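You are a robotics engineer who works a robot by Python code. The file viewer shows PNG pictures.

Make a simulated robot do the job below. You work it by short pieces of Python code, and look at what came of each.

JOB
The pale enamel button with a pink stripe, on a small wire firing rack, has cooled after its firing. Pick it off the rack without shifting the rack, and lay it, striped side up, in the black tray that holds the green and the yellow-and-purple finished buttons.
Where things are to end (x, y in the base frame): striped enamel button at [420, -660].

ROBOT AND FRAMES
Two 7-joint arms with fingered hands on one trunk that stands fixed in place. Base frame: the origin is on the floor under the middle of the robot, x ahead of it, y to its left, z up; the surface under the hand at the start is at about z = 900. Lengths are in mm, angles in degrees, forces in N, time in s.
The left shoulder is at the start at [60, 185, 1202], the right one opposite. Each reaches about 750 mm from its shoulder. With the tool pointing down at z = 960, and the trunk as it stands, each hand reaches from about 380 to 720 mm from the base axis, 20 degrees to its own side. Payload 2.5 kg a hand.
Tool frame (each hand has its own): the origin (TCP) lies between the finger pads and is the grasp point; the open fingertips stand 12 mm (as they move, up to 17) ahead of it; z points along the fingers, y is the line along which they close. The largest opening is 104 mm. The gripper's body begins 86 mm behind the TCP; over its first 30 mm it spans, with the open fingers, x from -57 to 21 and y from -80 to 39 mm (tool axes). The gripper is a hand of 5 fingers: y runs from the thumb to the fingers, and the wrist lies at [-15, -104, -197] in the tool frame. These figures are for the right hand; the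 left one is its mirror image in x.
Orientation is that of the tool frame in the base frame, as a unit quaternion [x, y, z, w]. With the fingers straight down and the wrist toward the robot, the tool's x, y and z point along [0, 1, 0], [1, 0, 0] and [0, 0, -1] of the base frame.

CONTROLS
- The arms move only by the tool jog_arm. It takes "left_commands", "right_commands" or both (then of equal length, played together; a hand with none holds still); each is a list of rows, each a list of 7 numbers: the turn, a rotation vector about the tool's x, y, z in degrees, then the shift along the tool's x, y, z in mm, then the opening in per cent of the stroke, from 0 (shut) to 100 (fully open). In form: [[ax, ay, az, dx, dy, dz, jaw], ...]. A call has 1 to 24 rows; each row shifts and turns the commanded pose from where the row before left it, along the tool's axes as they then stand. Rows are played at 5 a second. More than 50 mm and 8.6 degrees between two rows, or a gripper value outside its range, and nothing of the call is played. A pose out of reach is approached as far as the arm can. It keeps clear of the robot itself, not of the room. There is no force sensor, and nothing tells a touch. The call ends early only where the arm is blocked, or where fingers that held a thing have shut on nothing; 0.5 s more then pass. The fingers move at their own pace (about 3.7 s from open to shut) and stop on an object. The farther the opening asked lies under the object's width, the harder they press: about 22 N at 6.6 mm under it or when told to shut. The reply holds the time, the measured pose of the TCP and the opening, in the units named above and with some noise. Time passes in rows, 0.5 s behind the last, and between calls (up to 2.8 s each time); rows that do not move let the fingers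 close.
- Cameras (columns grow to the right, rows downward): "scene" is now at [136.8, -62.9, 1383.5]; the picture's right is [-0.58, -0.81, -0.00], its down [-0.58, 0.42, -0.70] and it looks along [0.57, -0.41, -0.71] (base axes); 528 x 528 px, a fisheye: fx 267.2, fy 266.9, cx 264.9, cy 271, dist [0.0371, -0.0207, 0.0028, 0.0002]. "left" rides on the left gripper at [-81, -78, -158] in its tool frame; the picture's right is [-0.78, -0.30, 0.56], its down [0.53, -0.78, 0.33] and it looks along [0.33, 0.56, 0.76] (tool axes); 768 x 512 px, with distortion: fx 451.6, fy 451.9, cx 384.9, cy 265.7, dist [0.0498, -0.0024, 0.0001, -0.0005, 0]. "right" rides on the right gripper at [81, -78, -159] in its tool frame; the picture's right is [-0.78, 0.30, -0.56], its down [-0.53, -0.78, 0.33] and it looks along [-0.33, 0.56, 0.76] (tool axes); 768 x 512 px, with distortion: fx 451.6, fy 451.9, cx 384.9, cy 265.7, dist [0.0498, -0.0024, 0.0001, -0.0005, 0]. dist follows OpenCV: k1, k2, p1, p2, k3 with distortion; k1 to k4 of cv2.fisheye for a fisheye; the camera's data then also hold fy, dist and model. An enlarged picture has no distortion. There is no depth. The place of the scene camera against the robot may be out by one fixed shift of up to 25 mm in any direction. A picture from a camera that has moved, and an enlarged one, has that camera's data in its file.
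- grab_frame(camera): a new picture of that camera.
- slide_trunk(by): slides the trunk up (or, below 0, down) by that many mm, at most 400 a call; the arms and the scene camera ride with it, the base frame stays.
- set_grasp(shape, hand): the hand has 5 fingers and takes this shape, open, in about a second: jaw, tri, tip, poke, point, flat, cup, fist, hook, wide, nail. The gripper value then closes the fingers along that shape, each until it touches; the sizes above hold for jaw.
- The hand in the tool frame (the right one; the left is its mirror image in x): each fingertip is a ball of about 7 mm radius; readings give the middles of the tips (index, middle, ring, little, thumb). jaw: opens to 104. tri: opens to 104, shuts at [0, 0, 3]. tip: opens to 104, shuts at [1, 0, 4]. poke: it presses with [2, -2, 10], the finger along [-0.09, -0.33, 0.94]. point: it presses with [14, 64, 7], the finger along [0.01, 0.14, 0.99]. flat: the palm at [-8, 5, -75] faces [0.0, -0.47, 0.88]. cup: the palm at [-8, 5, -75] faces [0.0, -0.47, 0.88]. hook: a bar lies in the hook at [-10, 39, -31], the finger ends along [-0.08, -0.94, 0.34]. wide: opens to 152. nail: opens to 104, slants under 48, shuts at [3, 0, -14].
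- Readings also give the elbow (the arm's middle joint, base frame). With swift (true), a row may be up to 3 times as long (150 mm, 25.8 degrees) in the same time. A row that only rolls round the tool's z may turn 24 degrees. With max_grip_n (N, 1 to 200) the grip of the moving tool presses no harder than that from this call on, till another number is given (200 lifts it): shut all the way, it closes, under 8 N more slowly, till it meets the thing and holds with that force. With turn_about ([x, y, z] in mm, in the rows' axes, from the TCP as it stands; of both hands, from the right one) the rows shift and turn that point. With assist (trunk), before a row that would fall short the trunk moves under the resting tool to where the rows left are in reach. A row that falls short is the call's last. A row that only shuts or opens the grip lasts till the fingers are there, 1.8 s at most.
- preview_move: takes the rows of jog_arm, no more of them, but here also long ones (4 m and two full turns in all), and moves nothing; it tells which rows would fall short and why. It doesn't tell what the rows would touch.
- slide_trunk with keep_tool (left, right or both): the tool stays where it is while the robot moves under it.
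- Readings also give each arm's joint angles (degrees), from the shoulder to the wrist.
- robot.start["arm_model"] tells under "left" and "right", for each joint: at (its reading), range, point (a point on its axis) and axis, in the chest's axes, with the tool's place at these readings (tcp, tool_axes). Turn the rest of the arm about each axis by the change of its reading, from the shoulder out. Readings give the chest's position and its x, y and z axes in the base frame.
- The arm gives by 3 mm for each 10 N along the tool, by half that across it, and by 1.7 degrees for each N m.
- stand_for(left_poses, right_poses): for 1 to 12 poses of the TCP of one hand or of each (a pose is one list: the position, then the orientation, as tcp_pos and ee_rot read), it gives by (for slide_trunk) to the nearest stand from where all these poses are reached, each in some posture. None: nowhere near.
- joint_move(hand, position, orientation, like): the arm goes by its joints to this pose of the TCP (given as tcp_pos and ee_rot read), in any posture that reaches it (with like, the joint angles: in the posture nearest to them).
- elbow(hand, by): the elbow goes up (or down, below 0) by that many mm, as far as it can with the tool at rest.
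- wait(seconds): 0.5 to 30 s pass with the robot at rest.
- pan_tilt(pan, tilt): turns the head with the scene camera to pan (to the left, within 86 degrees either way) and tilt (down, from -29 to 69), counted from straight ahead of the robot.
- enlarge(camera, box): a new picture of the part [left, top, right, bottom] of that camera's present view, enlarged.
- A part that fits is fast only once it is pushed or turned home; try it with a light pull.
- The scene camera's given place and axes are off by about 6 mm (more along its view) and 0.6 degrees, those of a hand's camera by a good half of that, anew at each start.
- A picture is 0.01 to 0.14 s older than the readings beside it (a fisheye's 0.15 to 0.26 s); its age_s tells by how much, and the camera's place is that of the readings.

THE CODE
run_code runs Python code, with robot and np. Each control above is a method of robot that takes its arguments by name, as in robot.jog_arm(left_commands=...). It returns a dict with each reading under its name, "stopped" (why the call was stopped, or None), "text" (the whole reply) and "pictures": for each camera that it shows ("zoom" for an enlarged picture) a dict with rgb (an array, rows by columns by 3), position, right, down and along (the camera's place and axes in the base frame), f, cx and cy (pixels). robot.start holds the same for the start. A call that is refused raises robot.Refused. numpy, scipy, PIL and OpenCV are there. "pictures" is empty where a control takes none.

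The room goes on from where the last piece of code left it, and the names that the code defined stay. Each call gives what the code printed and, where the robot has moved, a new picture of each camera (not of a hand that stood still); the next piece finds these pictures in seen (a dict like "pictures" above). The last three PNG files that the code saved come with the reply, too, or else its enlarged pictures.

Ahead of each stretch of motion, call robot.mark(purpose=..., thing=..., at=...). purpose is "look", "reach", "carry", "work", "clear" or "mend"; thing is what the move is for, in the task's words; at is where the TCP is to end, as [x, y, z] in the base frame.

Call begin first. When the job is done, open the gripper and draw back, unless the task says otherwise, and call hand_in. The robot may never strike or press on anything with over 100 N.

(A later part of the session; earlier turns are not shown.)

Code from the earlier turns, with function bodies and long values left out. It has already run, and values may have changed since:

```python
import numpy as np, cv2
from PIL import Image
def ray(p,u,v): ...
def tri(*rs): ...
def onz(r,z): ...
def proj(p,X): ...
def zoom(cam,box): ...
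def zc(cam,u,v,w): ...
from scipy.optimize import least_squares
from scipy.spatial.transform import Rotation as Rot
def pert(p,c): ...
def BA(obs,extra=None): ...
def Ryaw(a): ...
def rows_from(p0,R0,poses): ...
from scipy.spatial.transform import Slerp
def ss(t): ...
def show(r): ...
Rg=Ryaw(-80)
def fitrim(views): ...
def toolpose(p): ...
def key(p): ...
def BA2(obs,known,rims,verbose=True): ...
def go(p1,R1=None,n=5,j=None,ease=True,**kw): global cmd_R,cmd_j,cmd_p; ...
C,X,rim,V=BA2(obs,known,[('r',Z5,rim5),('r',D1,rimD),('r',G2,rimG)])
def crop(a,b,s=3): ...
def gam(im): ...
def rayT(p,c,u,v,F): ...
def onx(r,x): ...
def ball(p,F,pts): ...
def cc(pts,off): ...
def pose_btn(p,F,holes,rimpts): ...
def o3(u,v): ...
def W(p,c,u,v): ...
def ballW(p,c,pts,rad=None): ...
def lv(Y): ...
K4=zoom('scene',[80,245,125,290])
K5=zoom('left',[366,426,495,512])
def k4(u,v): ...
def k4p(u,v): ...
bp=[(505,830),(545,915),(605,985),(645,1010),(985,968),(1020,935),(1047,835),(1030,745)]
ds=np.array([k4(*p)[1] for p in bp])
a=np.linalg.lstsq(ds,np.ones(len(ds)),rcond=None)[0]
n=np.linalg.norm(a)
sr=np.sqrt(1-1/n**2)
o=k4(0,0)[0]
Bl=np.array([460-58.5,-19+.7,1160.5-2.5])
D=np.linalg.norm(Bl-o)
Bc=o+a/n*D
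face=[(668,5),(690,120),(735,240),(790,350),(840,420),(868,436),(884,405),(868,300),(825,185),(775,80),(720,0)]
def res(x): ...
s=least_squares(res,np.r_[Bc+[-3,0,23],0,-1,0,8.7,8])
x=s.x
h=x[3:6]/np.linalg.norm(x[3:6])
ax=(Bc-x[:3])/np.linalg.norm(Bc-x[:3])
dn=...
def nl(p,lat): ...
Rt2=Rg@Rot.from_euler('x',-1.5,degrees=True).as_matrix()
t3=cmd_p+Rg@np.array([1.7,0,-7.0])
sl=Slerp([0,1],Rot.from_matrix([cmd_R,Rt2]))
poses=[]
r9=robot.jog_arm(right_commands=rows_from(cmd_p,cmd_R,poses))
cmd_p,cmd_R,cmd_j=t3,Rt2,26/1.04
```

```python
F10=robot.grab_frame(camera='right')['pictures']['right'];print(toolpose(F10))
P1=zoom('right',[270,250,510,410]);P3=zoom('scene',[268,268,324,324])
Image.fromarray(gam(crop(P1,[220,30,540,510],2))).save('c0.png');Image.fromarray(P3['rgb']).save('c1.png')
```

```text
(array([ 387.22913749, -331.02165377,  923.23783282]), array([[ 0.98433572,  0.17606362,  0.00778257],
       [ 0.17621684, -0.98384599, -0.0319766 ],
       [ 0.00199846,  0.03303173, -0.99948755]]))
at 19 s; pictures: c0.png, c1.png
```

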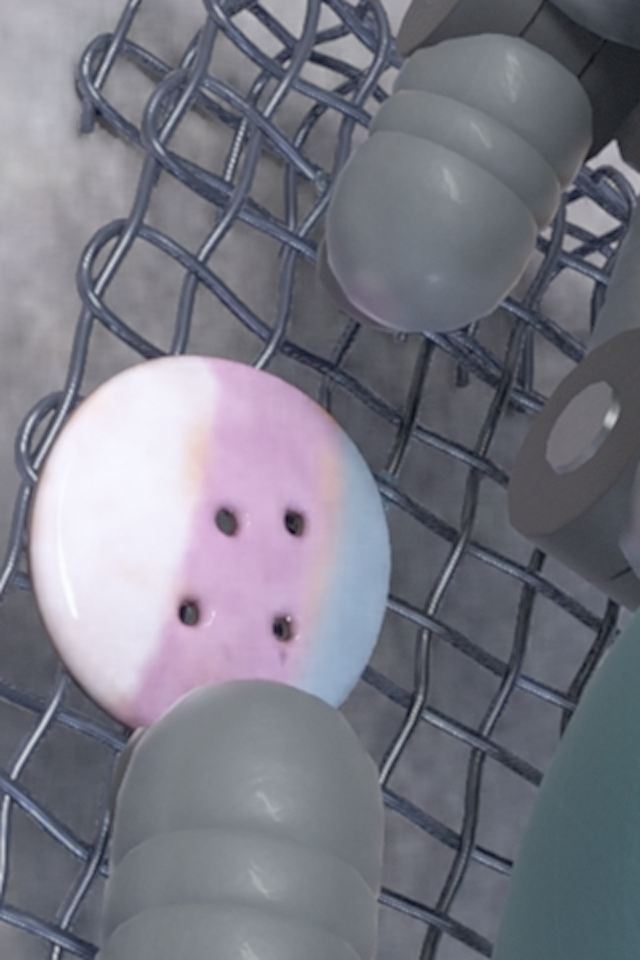

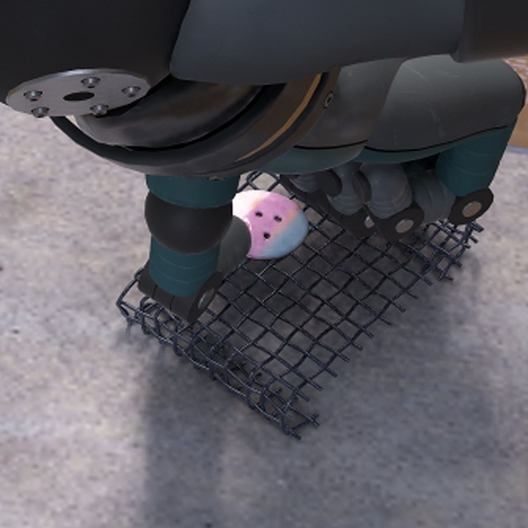

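```python
def where(p,F,huv,ip,tpts,xc=2.1):
    q=pert(p,C['r']);dd=[onz(ray(q,*uv),X[n][2])-X[n] for n,uv in huv.items()]
    bc=rim[:3]+np.mean(dd,0);tp,tR=toolpose(F);print('button',bc.round(1),'in tool',(tR.T@(bc-tp)).round(1))
    for nm,pts in (('index',ip),('thumb',tpts)):
        r,s=ball(p,F,pts);c=onx(r,xc);print(nm,c.round(1),(s*np.linalg.norm(c-r[0])).round(2),'rel. button',(Rg.T@(tp+tR@c-bc)).round(1))
hu=dict(zip(('h1','h2','h3','h4'),cc([(189,612),(226,521),(283,628),(294,523)],0)))
where(P1,F10,hu,cc([(326,235),(337,278),(370,316),(426,333),(485,317),(526,273)],0),cc([(115,820),(130,762),(168,711),(210,687),(254,680),(312,696),(360,741),(384,815)],0))
for n,uv in (('h2',(258,214)),('h3',(266,235.5)),('h4',(278,218))):
    Y,e=tri(W(P1,'r',*hu[n]),W(P3,'s',*uv));print(n,(Y-X[n]).round(1),np.round(e,2))
```

```text
button [ 389.6 -329.3  924.3] in tool [ 2.7 -1.2 -1.1]
index [  2.1  20.5 -14. ] 6.93 rel. button [ -0.5  21.3 -13.6]
thumb [  2.1 -21.8 -15.6] 7.72 rel. button [ -0.7 -21.  -13.8]
h2 [1.6 0.6 0.9] [0.18 0.18]
h3 [1.5 0.6 0.7] [0.24 0.24]
h4 [1.5 0.4 0.8] [0. 0.]
at 19 s; pictures: none, as the robot has not moved
```

```python
t4=cmd_p+Rg@np.array([0.7,-0.6,10.2])
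robot.mark(purpose='mend',thing='striped enamel button',at=[387.5,-330.7,916])
r10=go(t4,n=4)
F11=robot.grab_frame(camera='right')['pictures']['right'];print(toolpose(F11))
Q1=zoom('right',[270,250,510,410]);Q3=zoom('scene',[268,268,324,324])
Image.fromarray(gam(np.hstack([crop(a,[220,30,540,510],2) for a in (P1,Q1)]))).save('c0.png');Image.fromarray(Q3['rgb']).save('c1.png')
```

```text
stopped None
t 19.9
right_tcp_pos [386.7, -329.2, 919.2]
right_ee_rot [0.996, 0.087, 0.006, 0.017]
right_opening 27.4
right_shape nail
right_fingertips [[1.9, 20.0, -14.0], [-8.8, -5.1, -46.7], [-24.8, -7.1, -54.7], [-36.8, -8.1, -62.6], [0.5, -20.6, -16.8]]
right_joint angles [72.7, 63.7, -89.7, 118.0, 47.9, -107.7, 133.6]
right_elbow [188.6, -418.1, 1158.4]
chest position [1.7, -0.4, 1201.7]
(array([ 387.92429393, -329.84702128,  916.49176078]), array([[ 0.98451564,  0.17477321,  0.01223496],
       [ 0.17514788, -0.98415395, -0.02813705],
       [ 0.00694242,  0.0299827 , -0.99955055]]))
at 20 s; pictures: scene, right, c0.png, c1.png
```

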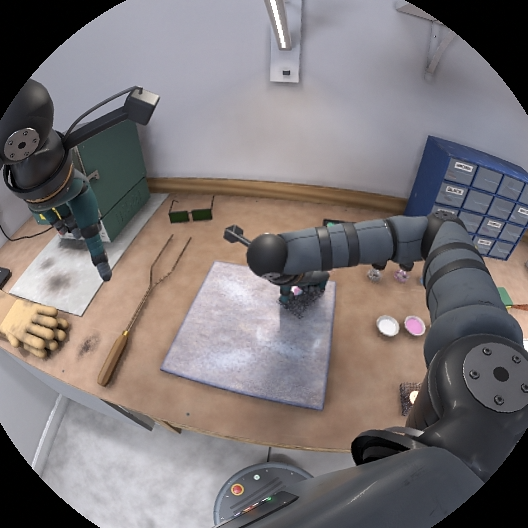

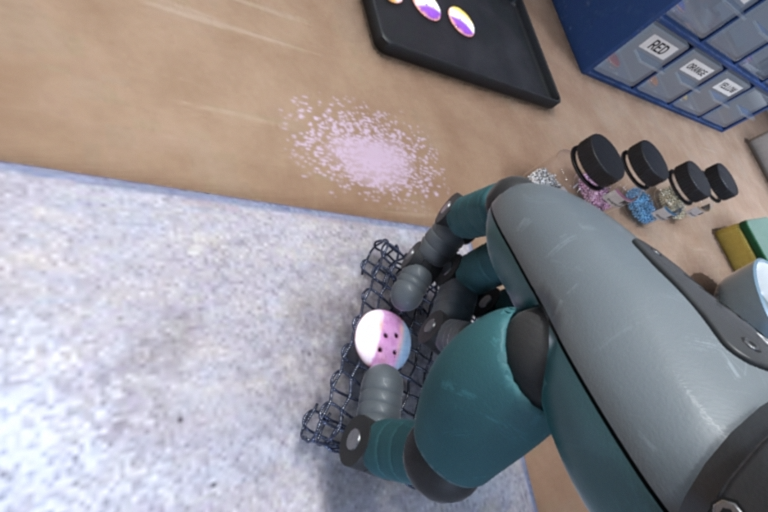

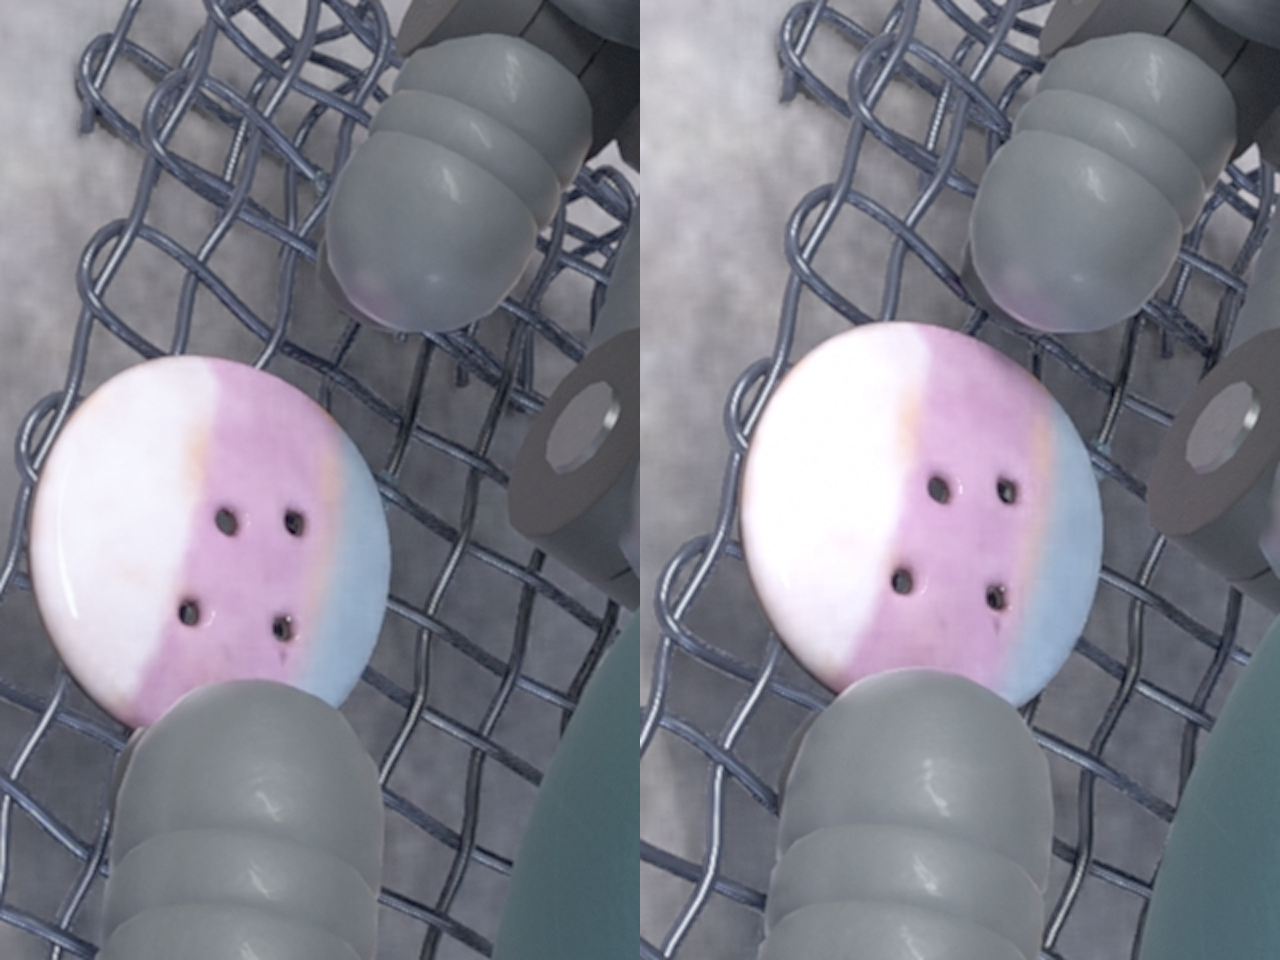

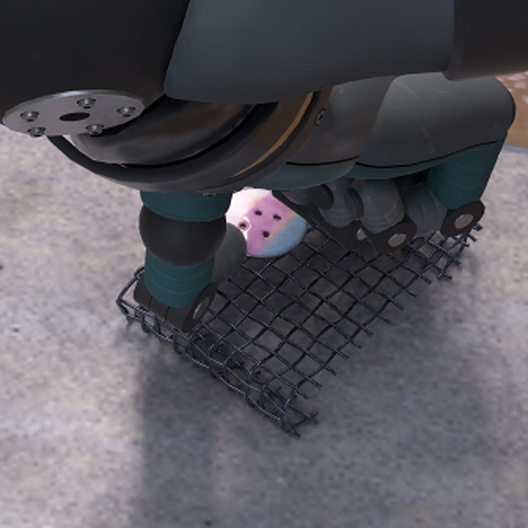

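```python
hu=dict(zip(('h1','h2','h3','h4'),cc([(902,581),(938,490),(996,597),(1006,491)],640)))
where(Q1,F11,hu,cc([(970,233),(981,277),(1014,315),(1070,332),(1129,316),(1170,272)],640),cc([(779,810),(794,752),(833,701),(876,676),(920,669),(980,686),(1028,731),(1052,805)],640),1.5)
for n,uv in (('h2',(258,212.5)),('h3',(265.5,233)),('h4',(277.5,216.5))):
    Y,e=tri(W(Q1,'r',*hu[n]),W(Q3,'s',*uv));print(n,(Y-X[n]).round(1),np.round(e,2))
```

```text
button [ 389.7 -329.3  924.3] in tool [ 1.9 -0.  -7.8]
index [  1.5  21.2 -13.4] 6.97 rel. button [-0.4 21.1 -6.1]
thumb [  1.5 -21.1 -17.2] 7.81 rel. button [ -0.5 -21.4  -8.7]
h2 [1.5 0.5 0.6] [0.13 0.13]
h3 [1.6 0.5 0.7] [0.18 0.18]
h4 [1.5 0.4 0.5] [0.01 0.01]
at 20 s; pictures: none, as the robot has not moved
```

```python
robot.mark(purpose='mend',thing='striped enamel button',at=[387.5,-330.5,918])
r11=robot.jog_arm(right_commands=[[0,0,0,0,0,0,0]],max_grip_n=8);cmd_j=0;show(r11)
F12=robot.grab_frame(camera='right')['pictures']['right'];print(toolpose(F12))
U1=zoom('right',[270,250,510,410]);U2=zc('right',386,335,43);U3=zoom('scene',[268,268,324,324])
Image.fromarray(gam(np.hstack([crop(a,[220,30,540,510],2) for a in (Q1,U1)]))).save('c0.png');Image.fromarray(U3['rgb']).save('c1.png');Image.fromarray(gam(U2['rgb'])).save('c2.png')
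```

```text
stopped None
t 21.0
right_tcp_pos [388.7, -328.3, 918.0]
right_ee_rot [0.996, 0.089, 0.005, 0.017]
right_opening 22.8
right_shape nail
right_fingertips [[1.8, 18.0, -14.1], [-8.9, -4.1, -51.9], [-25.2, -7.3, -59.0], [-35.9, -8.1, -65.0], [1.8, -18.9, -16.0]]
right_joint angles [72.8, 63.6, -89.7, 118.0, 47.9, -107.8, 133.5]
right_elbow [194.1, -419.2, 1157.0]
chest position [1.8, -0.3, 1201.6]
(array([ 389.52589644, -328.69137665,  916.6792714 ]), array([[ 0.98404004,  0.17767438,  0.01371022],
       [ 0.17816444, -0.9836525 , -0.02902519],
       [ 0.00822126,  0.03105181, -0.99951239]]))
at 21 s; pictures: scene, right, c0.png, c1.png, c2.png
```

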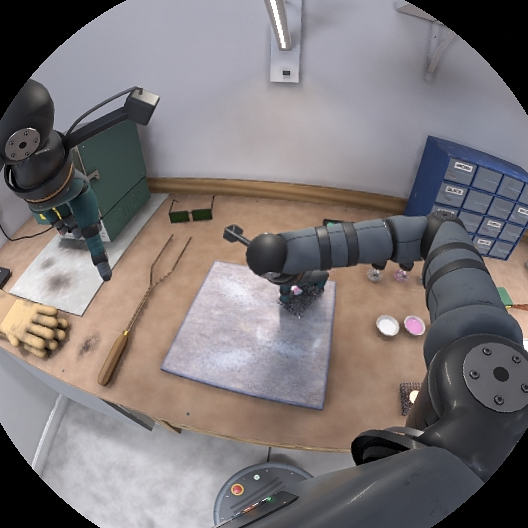

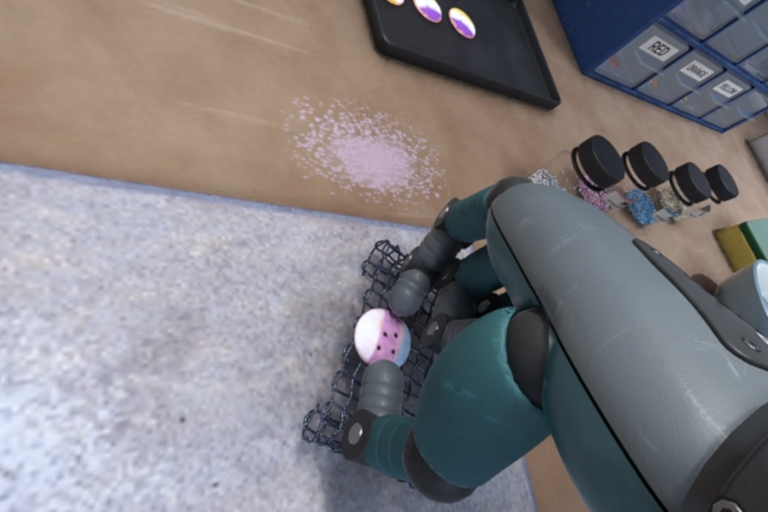

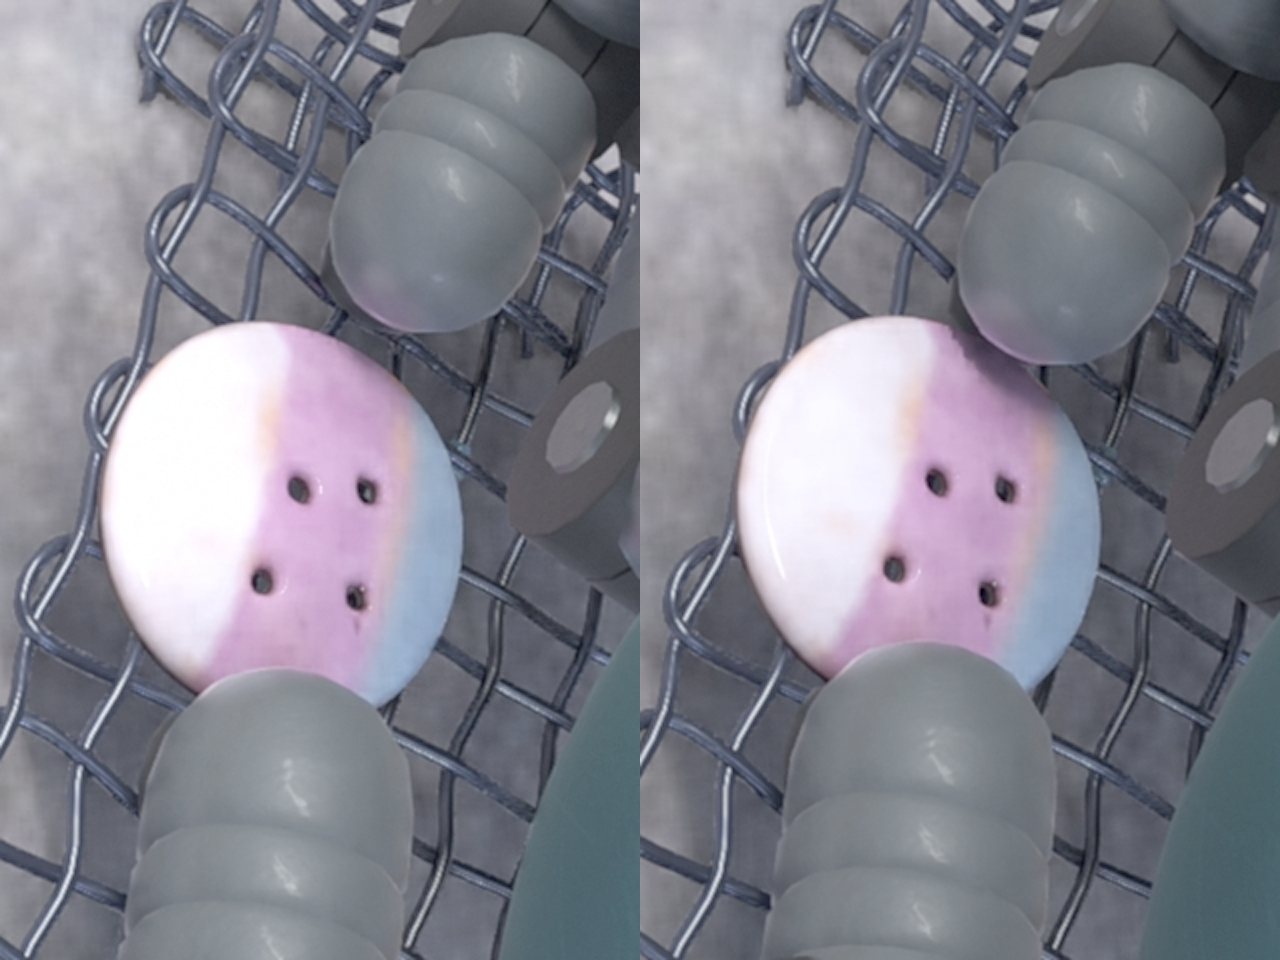

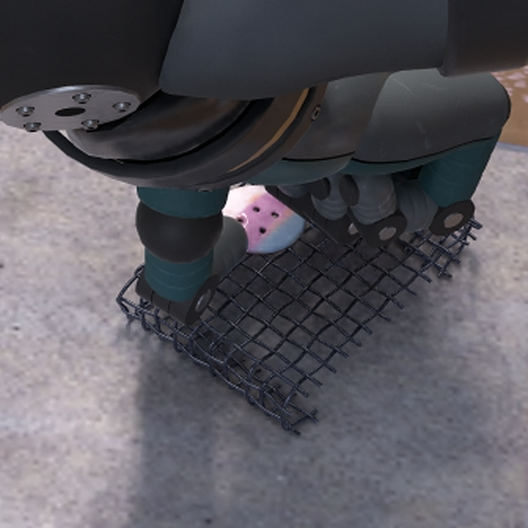

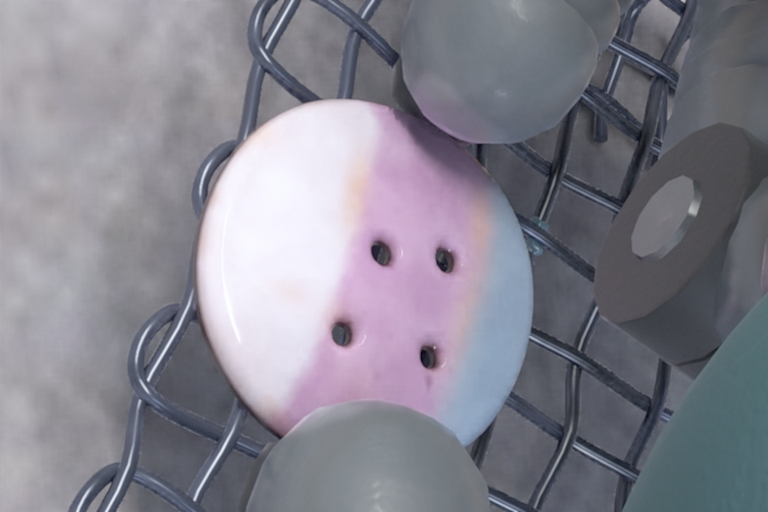

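```python
hu=dict(zip(('h1','h2','h3','h4'),[(342,334),(381,253),(429,356),(445,259.5)]))
where(U2,F12,hu,[(401,45),(410,92),(440,129),(493,144),(552,127),(592,80)],[(246,511),(262,468),(295,425),(330,405),(370,401),(425,416),(468,455),(491,511)],1.8)
robot.mark(purpose='carry',thing='striped enamel button',at=[388,-330,936])
poses=[(cmd_p+np.array([0,0,z]),cmd_R,0) for z in (2,4.5,8,13,20)]
r12=robot.jog_arm(right_commands=rows_from(cmd_p,cmd_R,poses));show(r12);cmd_p=poses[-1][0]
F13=robot.grab_frame(camera='right')['pictures']['right'];print(toolpose(F13))
V1=zoom('right',[270,250,510,410]);V2=zc('right',386,335,43);V3=zoom('scene',[268,268,324,324])
```

```text
button [ 391.6 -328.4  924.3] in tool [ 2.2  0.3 -7.6]
index [  1.8  18.2 -13.8] 6.96 rel. button [-0.4 17.7 -6.8]
thumb [  1.8 -19.3 -17.3] 7.64 rel. button [ -0.6 -19.9  -9. ]
stopped None
t 22.5
right_tcp_pos [386.2, -332.0, 934.7]
right_ee_rot [0.996, 0.087, 0.003, 0.017]
right_opening 19.5
right_shape nail
right_fingertips [[2.8, 14.1, -15.0], [-9.2, -3.4, -55.8], [-24.8, -4.7, -62.7], [-37.0, -6.9, -67.9], [1.9, -17.9, -16.5]]
right_joint angles [74.4, 64.5, -88.2, 119.5, 49.7, -110.2, 132.4]
right_elbow [189.3, -417.5, 1166.6]
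chest position [5.0, -2.3, 1201.0]
(array([ 388.10152985, -331.88652852,  932.52200793]), array([[ 0.9846794 ,  0.17372015,  0.00768262],
       [ 0.17394446, -0.98415909, -0.03274392],
       [ 0.00175916,  0.03363195, -0.99937586]]))
at 23 s; pictures: scene, right, 101_zoom.png, 102_zoom.png, 103_zoom.png
```

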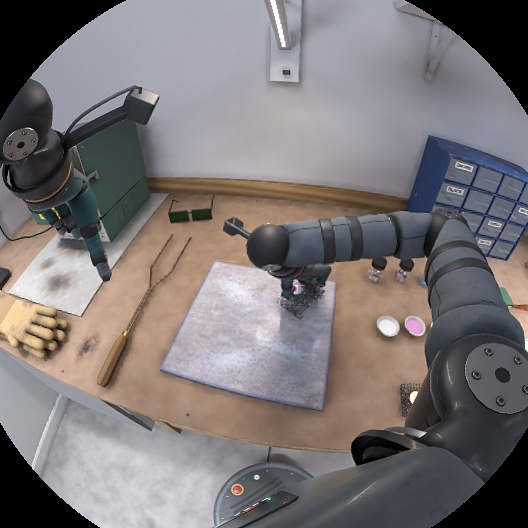

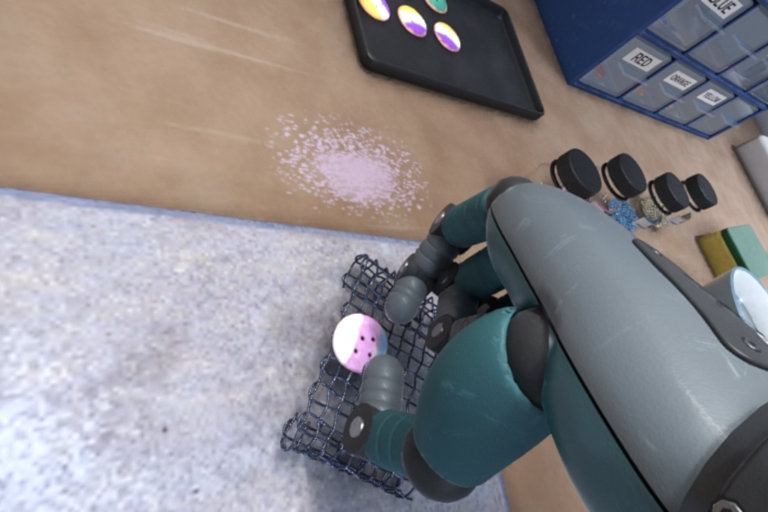

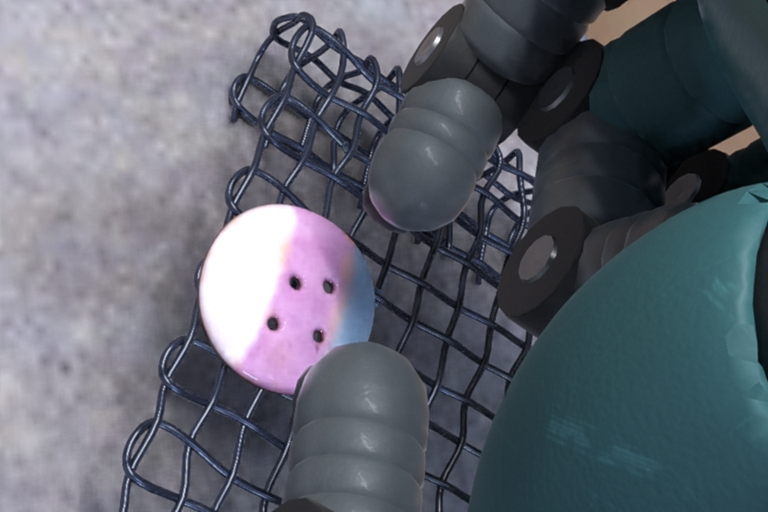

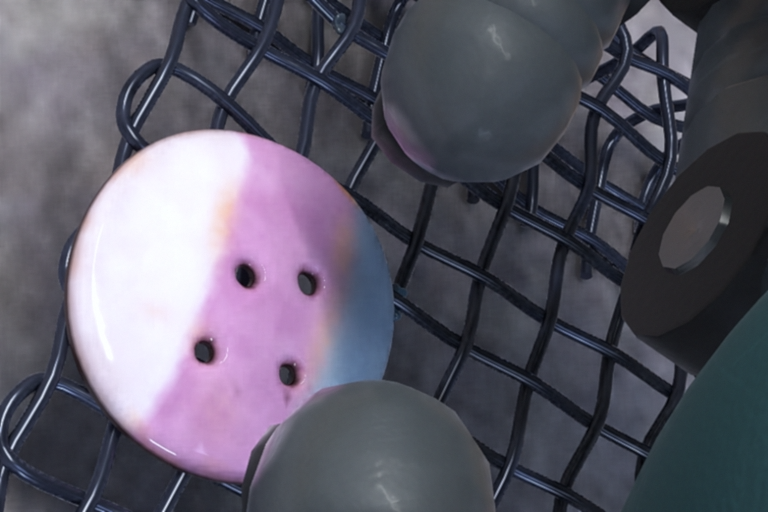

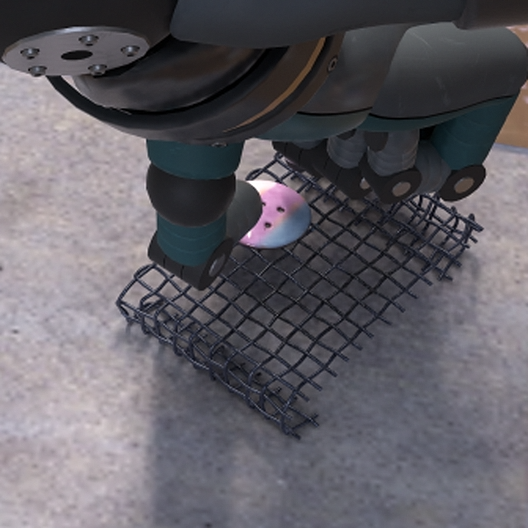

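```python
F14=robot.grab_frame(camera='right')['pictures']['right'];print(toolpose(F14))
hu=dict(zip(('h1','h2','h3','h4'),[(204.5,351.5),(245,275.5),(288,374),(307,283)]))
for n,uv in (('h2',(265,205)),('h3',(268,226)),('h4',(280,210))):
    Y,e=tri(W(V2,'r',*hu[n]),W(V3,'s',*uv));print(n,(Y-X[n]).round(1),np.round(e,2))
W1=zoom('right',[270,250,510,410]);W2=zc('right',366,340,43);W3=zoom('scene',[268,268,324,324])
```

```text
(array([ 388.7940441 , -329.88467225,  932.80580376]), array([[ 0.9843371 ,  0.17629251,  0.00682463],
       [ 0.17639642, -0.98390644, -0.02974629],
       [ 0.0013444 ,  0.03065231, -0.99947237]]))
h2 [ 3.8 -3.8 -0.2] [0.03 0.03]
h3 [ 4.3 -2.6  0.2] [0.28 0.28]
h4 [ 3.8 -2.6  0.6] [0.31 0.31]
at 23 s; pictures: 106_zoom.png, 107_zoom.png, 108_zoom.png
```

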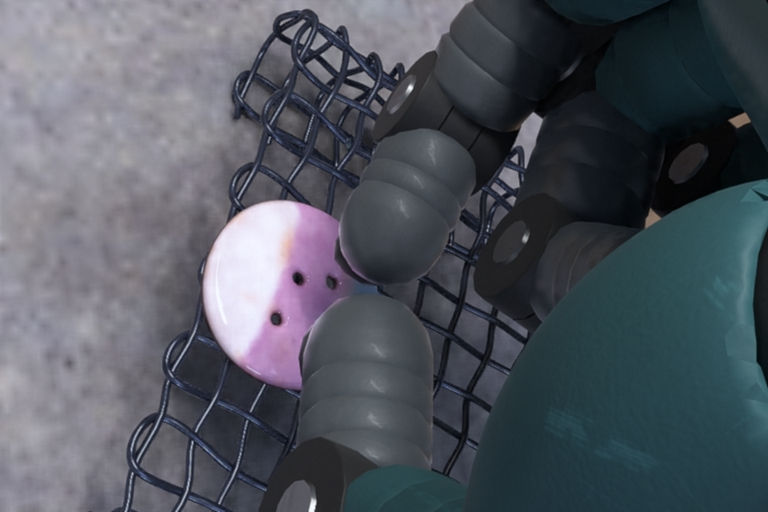

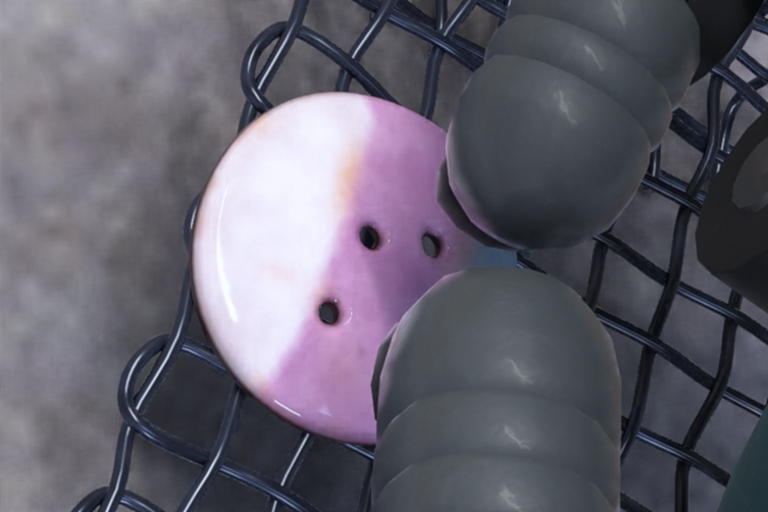

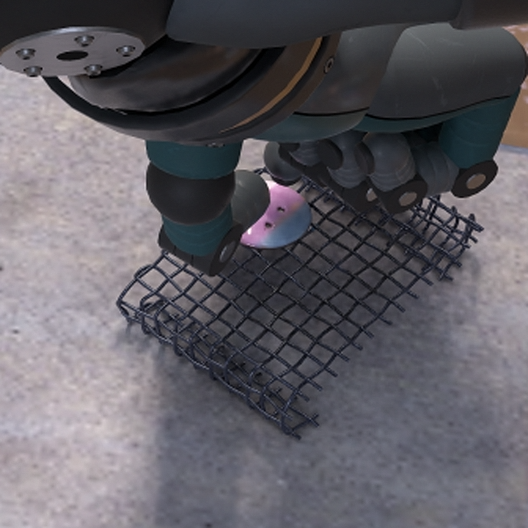

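```python
q=pert(W2,C['r']);dd=[onz(ray(q,*uv),X[n][2]+.3)-X[n] for n,uv in (('h1',(329,313)),('h4',(431,245)))];bc=rim[:3]+np.mean(dd,0);print(bc)
rr=np.array([onz(ray(q,*uv),924.6)[:2] for uv in [(192,265),(203,192),(250,124),(335,92),(400,104),(440,128),(205,335),(245,390),(310,433),(370,445)]])
s=least_squares(lambda x:np.linalg.norm(rr-x,axis=1)-13.58,bc[:2]);print(s.x);bxy=(s.x+bc[:2])/2
Rt3=Rg@Rot.from_euler('x',-0.3,degrees=True).as_matrix()
t5=np.r_[bxy,919.5]-Rg@np.array([1.0,0.25,0])+[-0.2,0.3,0];print(t5,cmd_p)
robot.mark(purpose='mend',thing='striped enamel button',at=[float(t5[0].round()),float(t5[1].round()),922])
sl=Slerp([0,1],Rot.from_matrix([cmd_R,Rt3]))
poses=[]
for sz,sx in ((.03,.15),(.1,.4),(.22,.7),(.38,.9),(.56,1),(.74,1),(.9,1),(1,1)):
    p=cmd_p+(t5-cmd_p)*[sx,sx,sz];poses.append((p,sl(sx).as_matrix(),25.0))
r13=robot.jog_arm(right_commands=rows_from(cmd_p,cmd_R,poses));show(r13)
cmd_p,cmd_R,cmd_j=t5,Rt3,25.0
```

```text
[ 393.08065719 -331.55166697  924.63933092]
[ 393.23460909 -331.3765569 ]
[ 391.92941334 -331.09155817  919.5       ] [ 388.24261118 -329.7685022   931.02605839]
stopped None
t 25.1
right_tcp_pos [391.5, -332.4, 922.3]
right_ee_rot [0.996, 0.087, 0.003, 0.004]
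right_opening 24.9
right_shape nail
right_fingertips [[2.4, 20.5, -13.5], [-8.9, -2.9, -47.1], [-25.1, -7.6, -54.2], [-35.5, -7.1, -62.1], [3.0, -20.4, -14.9]]
right_joint angles [73.0, 64.3, -88.1, 117.2, 49.4, -107.2, 131.6]
right_elbow [187.6, -419.3, 1163.7]
chest position [5.0, -2.3, 1201.0]
at 25 s; pictures: scene, right
```

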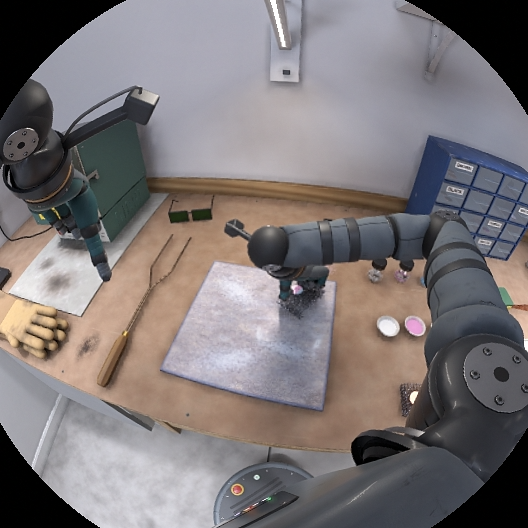

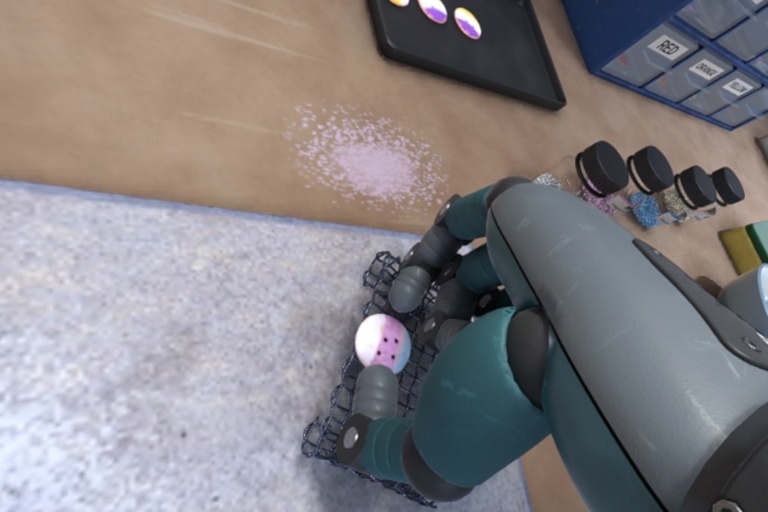

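```python
F15=robot.grab_frame(camera='right')['pictures']['right'];print(toolpose(F15))
Y1=zoom('right',[270,250,510,410]);Y3=zoom('scene',[268,268,324,324])
Image.fromarray(gam(crop(Y1,[220,30,540,510],2))).save('c0.png');Image.fromarray(Y3['rgb']).save('c1.png')
```

```text
(array([ 392.34419352, -331.32217631,  920.99511309]), array([[ 0.98440912,  0.17595868,  0.00170277],
       [ 0.17602688, -0.98445835, -0.00421865],
       [ 0.00097354,  0.00449766, -1.00001053]]))
at 25 s; pictures: c0.png, c1.png
```

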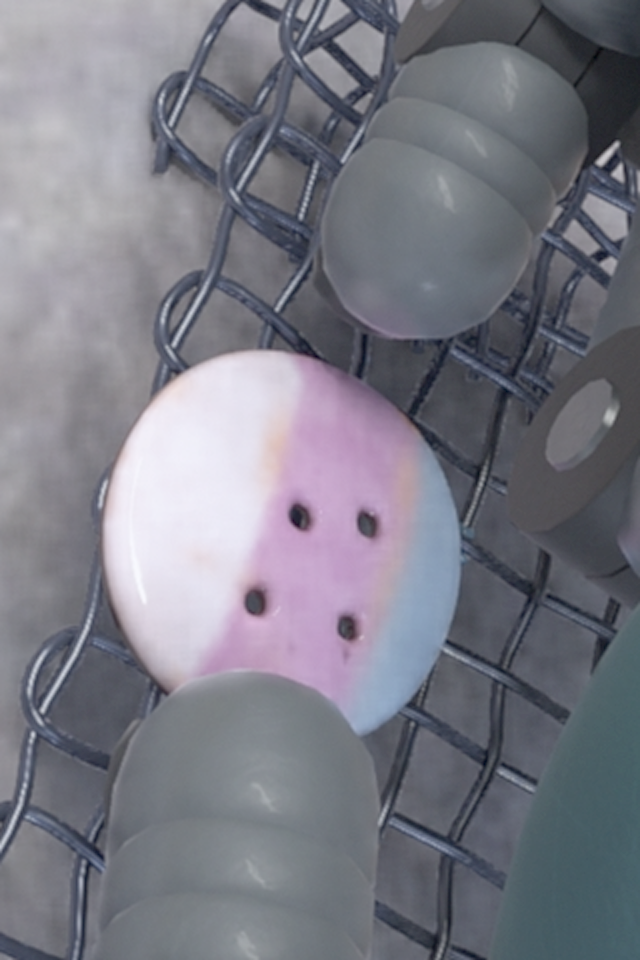

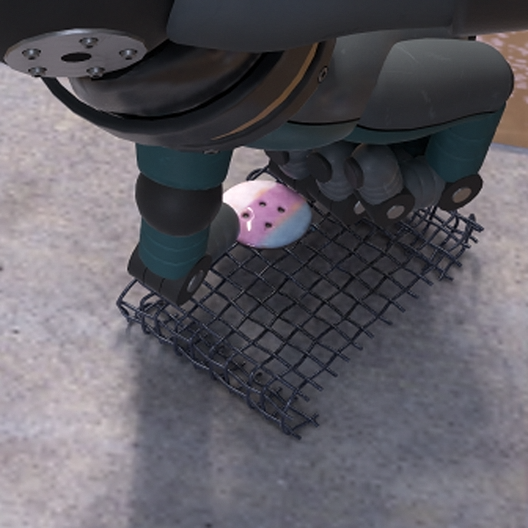

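```python
hu=dict(zip(('h1','h2','h3','h4'),cc([(255,602),(300,517),(346,628),(367,524)],0)))
where(Y1,F15,hu,cc([(321,242),(332,285),(365,322),(420,339),(480,323),(521,280)],0),cc([(111,810),(126,752),(164,701),(206,677),(250,671),(308,686),(356,731),(380,805)],0),2.4)
q=pert(Y1,C['r'])
rr=np.array([onz(ray(q,*uv),924.4)[:2] for uv in cc([(103,530),(115,455),(170,382),(260,350),(340,368),(410,418),(450,480),(461,550),(444,640),(400,710),(362,737),(160,690),(122,625)],0)])
s=least_squares(lambda x:np.linalg.norm(rr-x[:2],axis=1)-x[2],[393,-331,13.5]);tp,tR=toolpose(F15);print(s.x,tR.T@(np.r_[s.x[:2],924.4]-tp))
```

```text
button [ 391.6 -332.   924.3] in tool [-0.9  0.5 -3.3]
index [  2.4  19.8 -14.1] 6.94 rel. button [  3.3  19.3 -10.9]
thumb [  2.4 -21.3 -15.3] 7.74 rel. button [  3.2 -21.8 -11.9]
[ 391.58721933 -332.13700042   13.79213361] [-0.88528845  0.68427824 -3.40277427]
at 25 s; pictures: none, as the robot has not moved
```

```python
t6=cmd_p+Rg@np.array([-1.5,0.4,8.0])
robot.mark(purpose='mend',thing='striped enamel button',at=[390.5,-332,917])
r14=go(t6,n=5)
F16=robot.grab_frame(camera='right')['pictures']['right'];print(toolpose(F16))
Ya=zoom('right',[270,250,510,410]);Yb=zoom('scene',[268,268,324,324])
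Image.fromarray(gam(np.hstack([crop(a,[220,30,540,510],2) for a in (Y1,Ya)]))).save('c0.png');Image.fromarray(Yb['rgb']).save('c1.png')
```

```text
stopped None
t 26.2
right_tcp_pos [391.4, -332.4, 919.8]
right_ee_rot [0.996, 0.087, 0.007, 0.006]
right_opening 26.5
right_shape nail
right_fingertips [[1.4, 19.7, -13.8], [-8.9, -2.9, -47.1], [-25.1, -7.6, -54.2], [-35.5, -7.1, -62.1], [2.0, -21.3, -16.4]]
right_joint angles [72.2, 64.5, -88.3, 117.2, 48.4, -106.5, 132.1]
right_elbow [185.6, -421.2, 1161.0]
chest position [4.0, -0.0, 1201.5]
(array([ 393.07173333, -331.55776544,  917.9783001 ]), array([[ 0.98459968,  0.1743371 ,  0.01404132],
       [ 0.1745745 , -0.98464376, -0.00695857],
       [ 0.01250164,  0.00938131, -0.99985948]]))
at 26 s; pictures: scene, right, c0.png, c1.png
```

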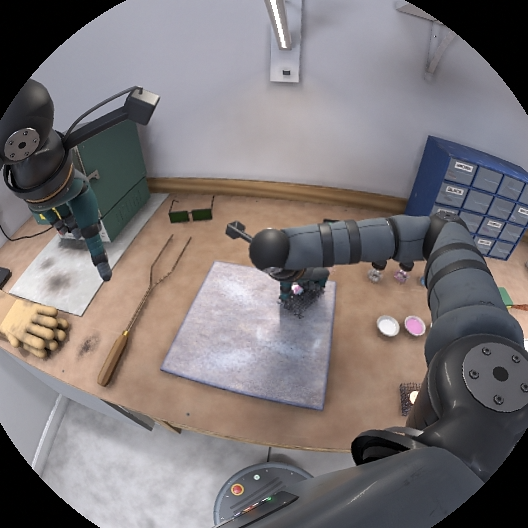

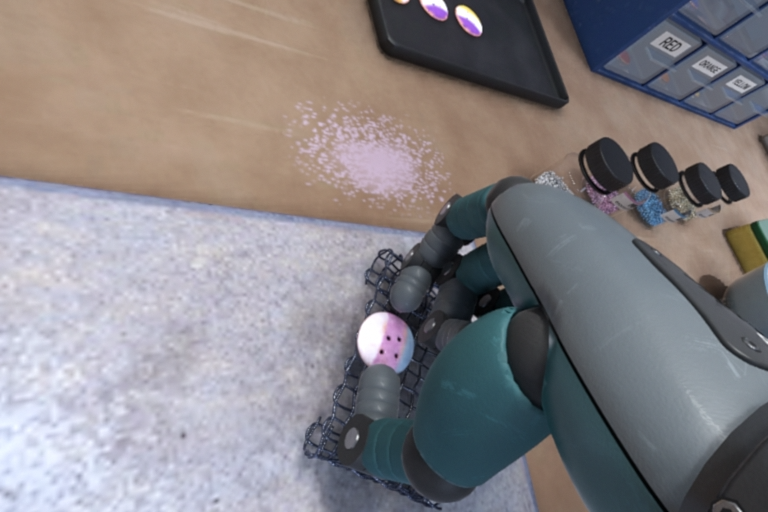

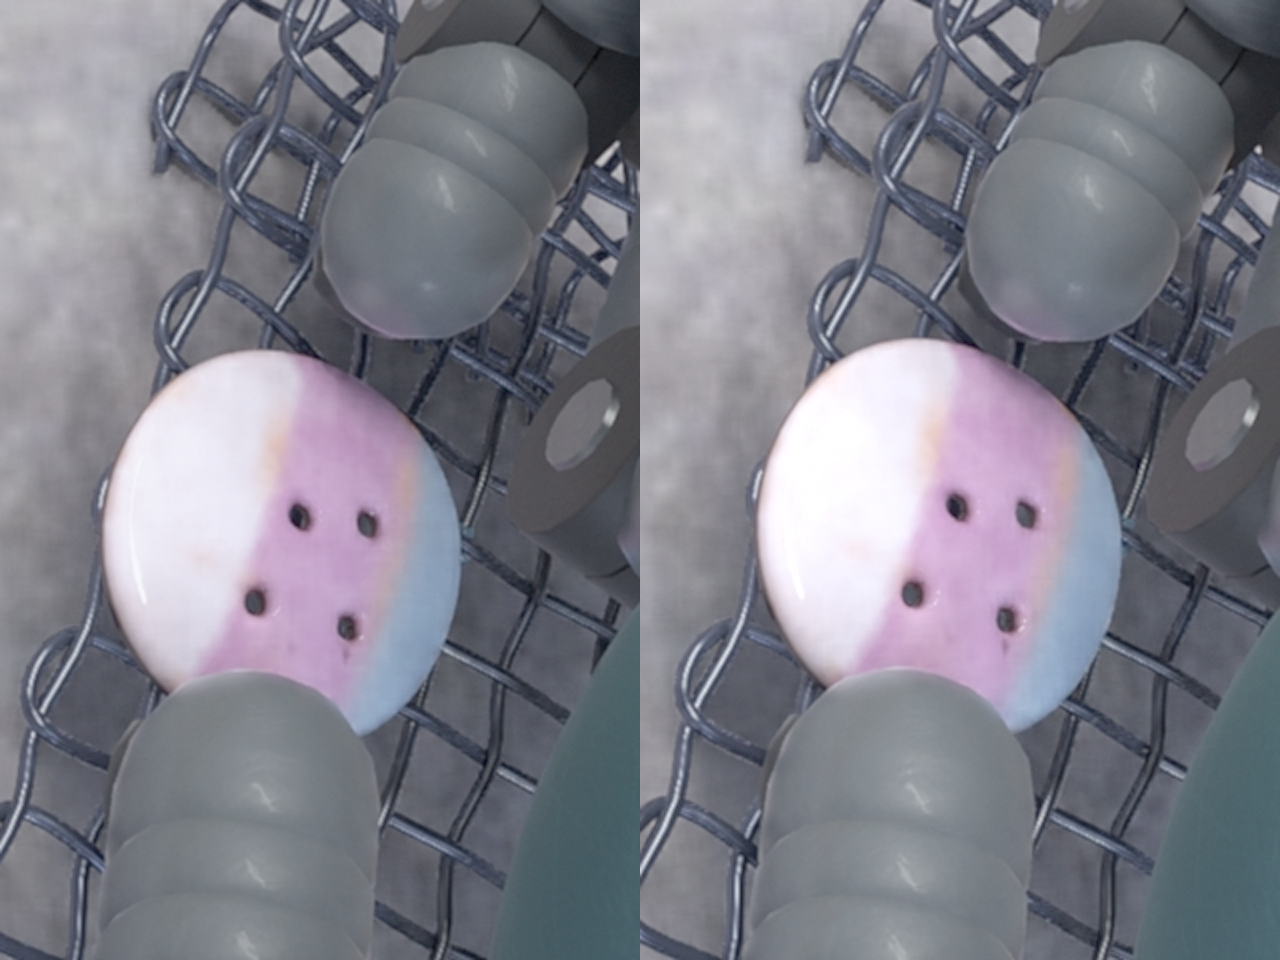

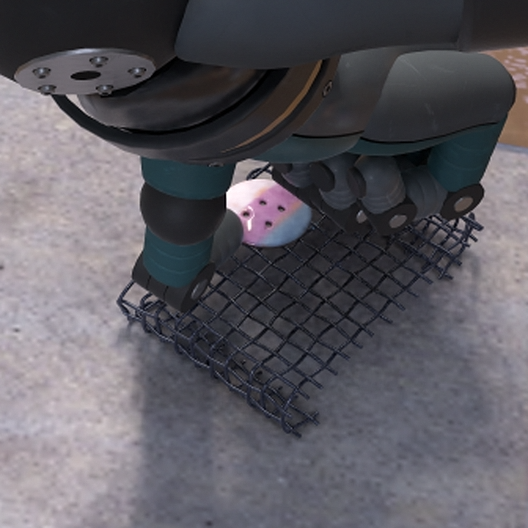

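```python
q=pert(Ya,C['r'])
a_,b_=[onz(ray(q,*uv),924.3) for uv in cc([(938,535),(1000,330)],640)];print('index nail rel. button',Rg.T@(b_-a_))
robot.mark(purpose='mend',thing='striped enamel button',at=[391,-332,919])
r15=robot.jog_arm(right_commands=[[0,0,0,0,0,0,0]]*2,max_grip_n=200);cmd_j=0;show(r15)
```

```text
index nail rel. button [ 0.4155825  15.66594852  0.        ]
stopped None
t 27.5
right_tcp_pos [390.8, -333.1, 919.2]
right_ee_rot [0.996, 0.087, 0.007, 0.006]
right_opening 23.1
right_shape nail
right_fingertips [[3.0, 18.7, -14.1], [-8.1, -4.3, -52.0], [-24.9, -6.3, -59.5], [-36.7, -7.1, -65.3], [1.4, -18.9, -16.3]]
right_joint angles [72.2, 64.5, -88.3, 117.3, 48.3, -106.5, 132.1]
right_elbow [185.6, -421.2, 1161.0]
chest position [4.0, -0.2, 1201.4]
at 28 s; pictures: scene, right
```

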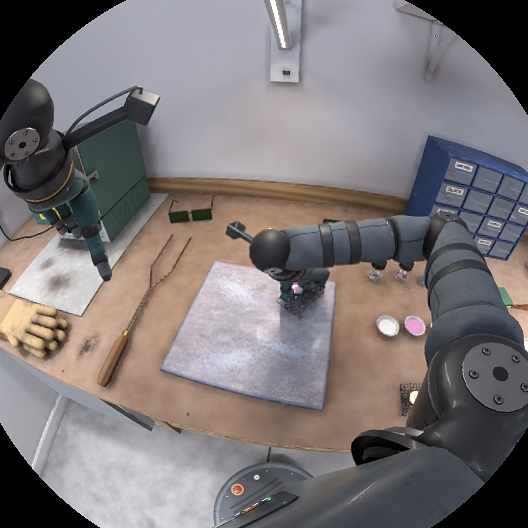

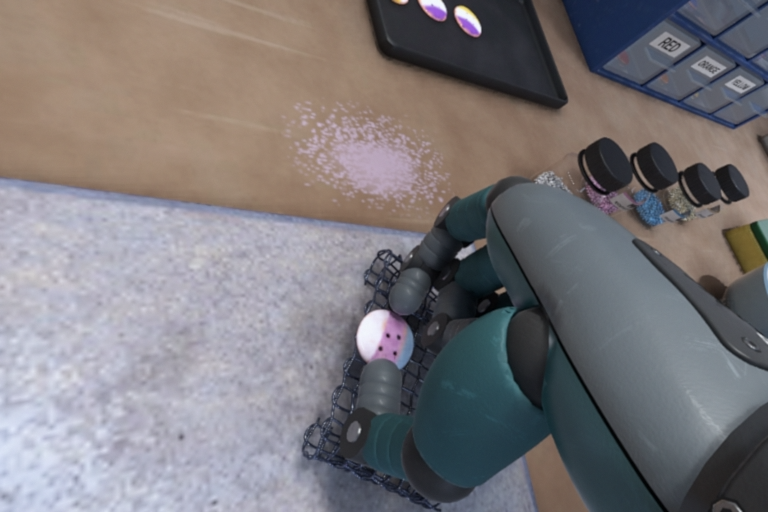

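```python
F17=robot.grab_frame(camera='right')['pictures']['right'];print(toolpose(F17))
Za=zoom('right',[270,250,510,410]);Zb=zoom('scene',[268,268,324,324]);Zc=zc('right',386,335,43)
Image.fromarray(gam(np.hstack([crop(a,[220,30,540,510],2) for a in (Ya,Za)]))).save('c0.png');Image.fromarray(Zb['rgb']).save('c1.png');Image.fromarray(gam(Zc['rgb'])).save('c2.png')
```

```text
(array([ 392.84862448, -332.33145537,  917.9316887 ]), array([[ 0.98460882,  0.17438817,  0.01387607],
       [ 0.1747074 , -0.98466965, -0.00859309],
       [ 0.01208156,  0.01095073, -0.99988192]]))
at 28 s; pictures: c0.png, c1.png, c2.png
```

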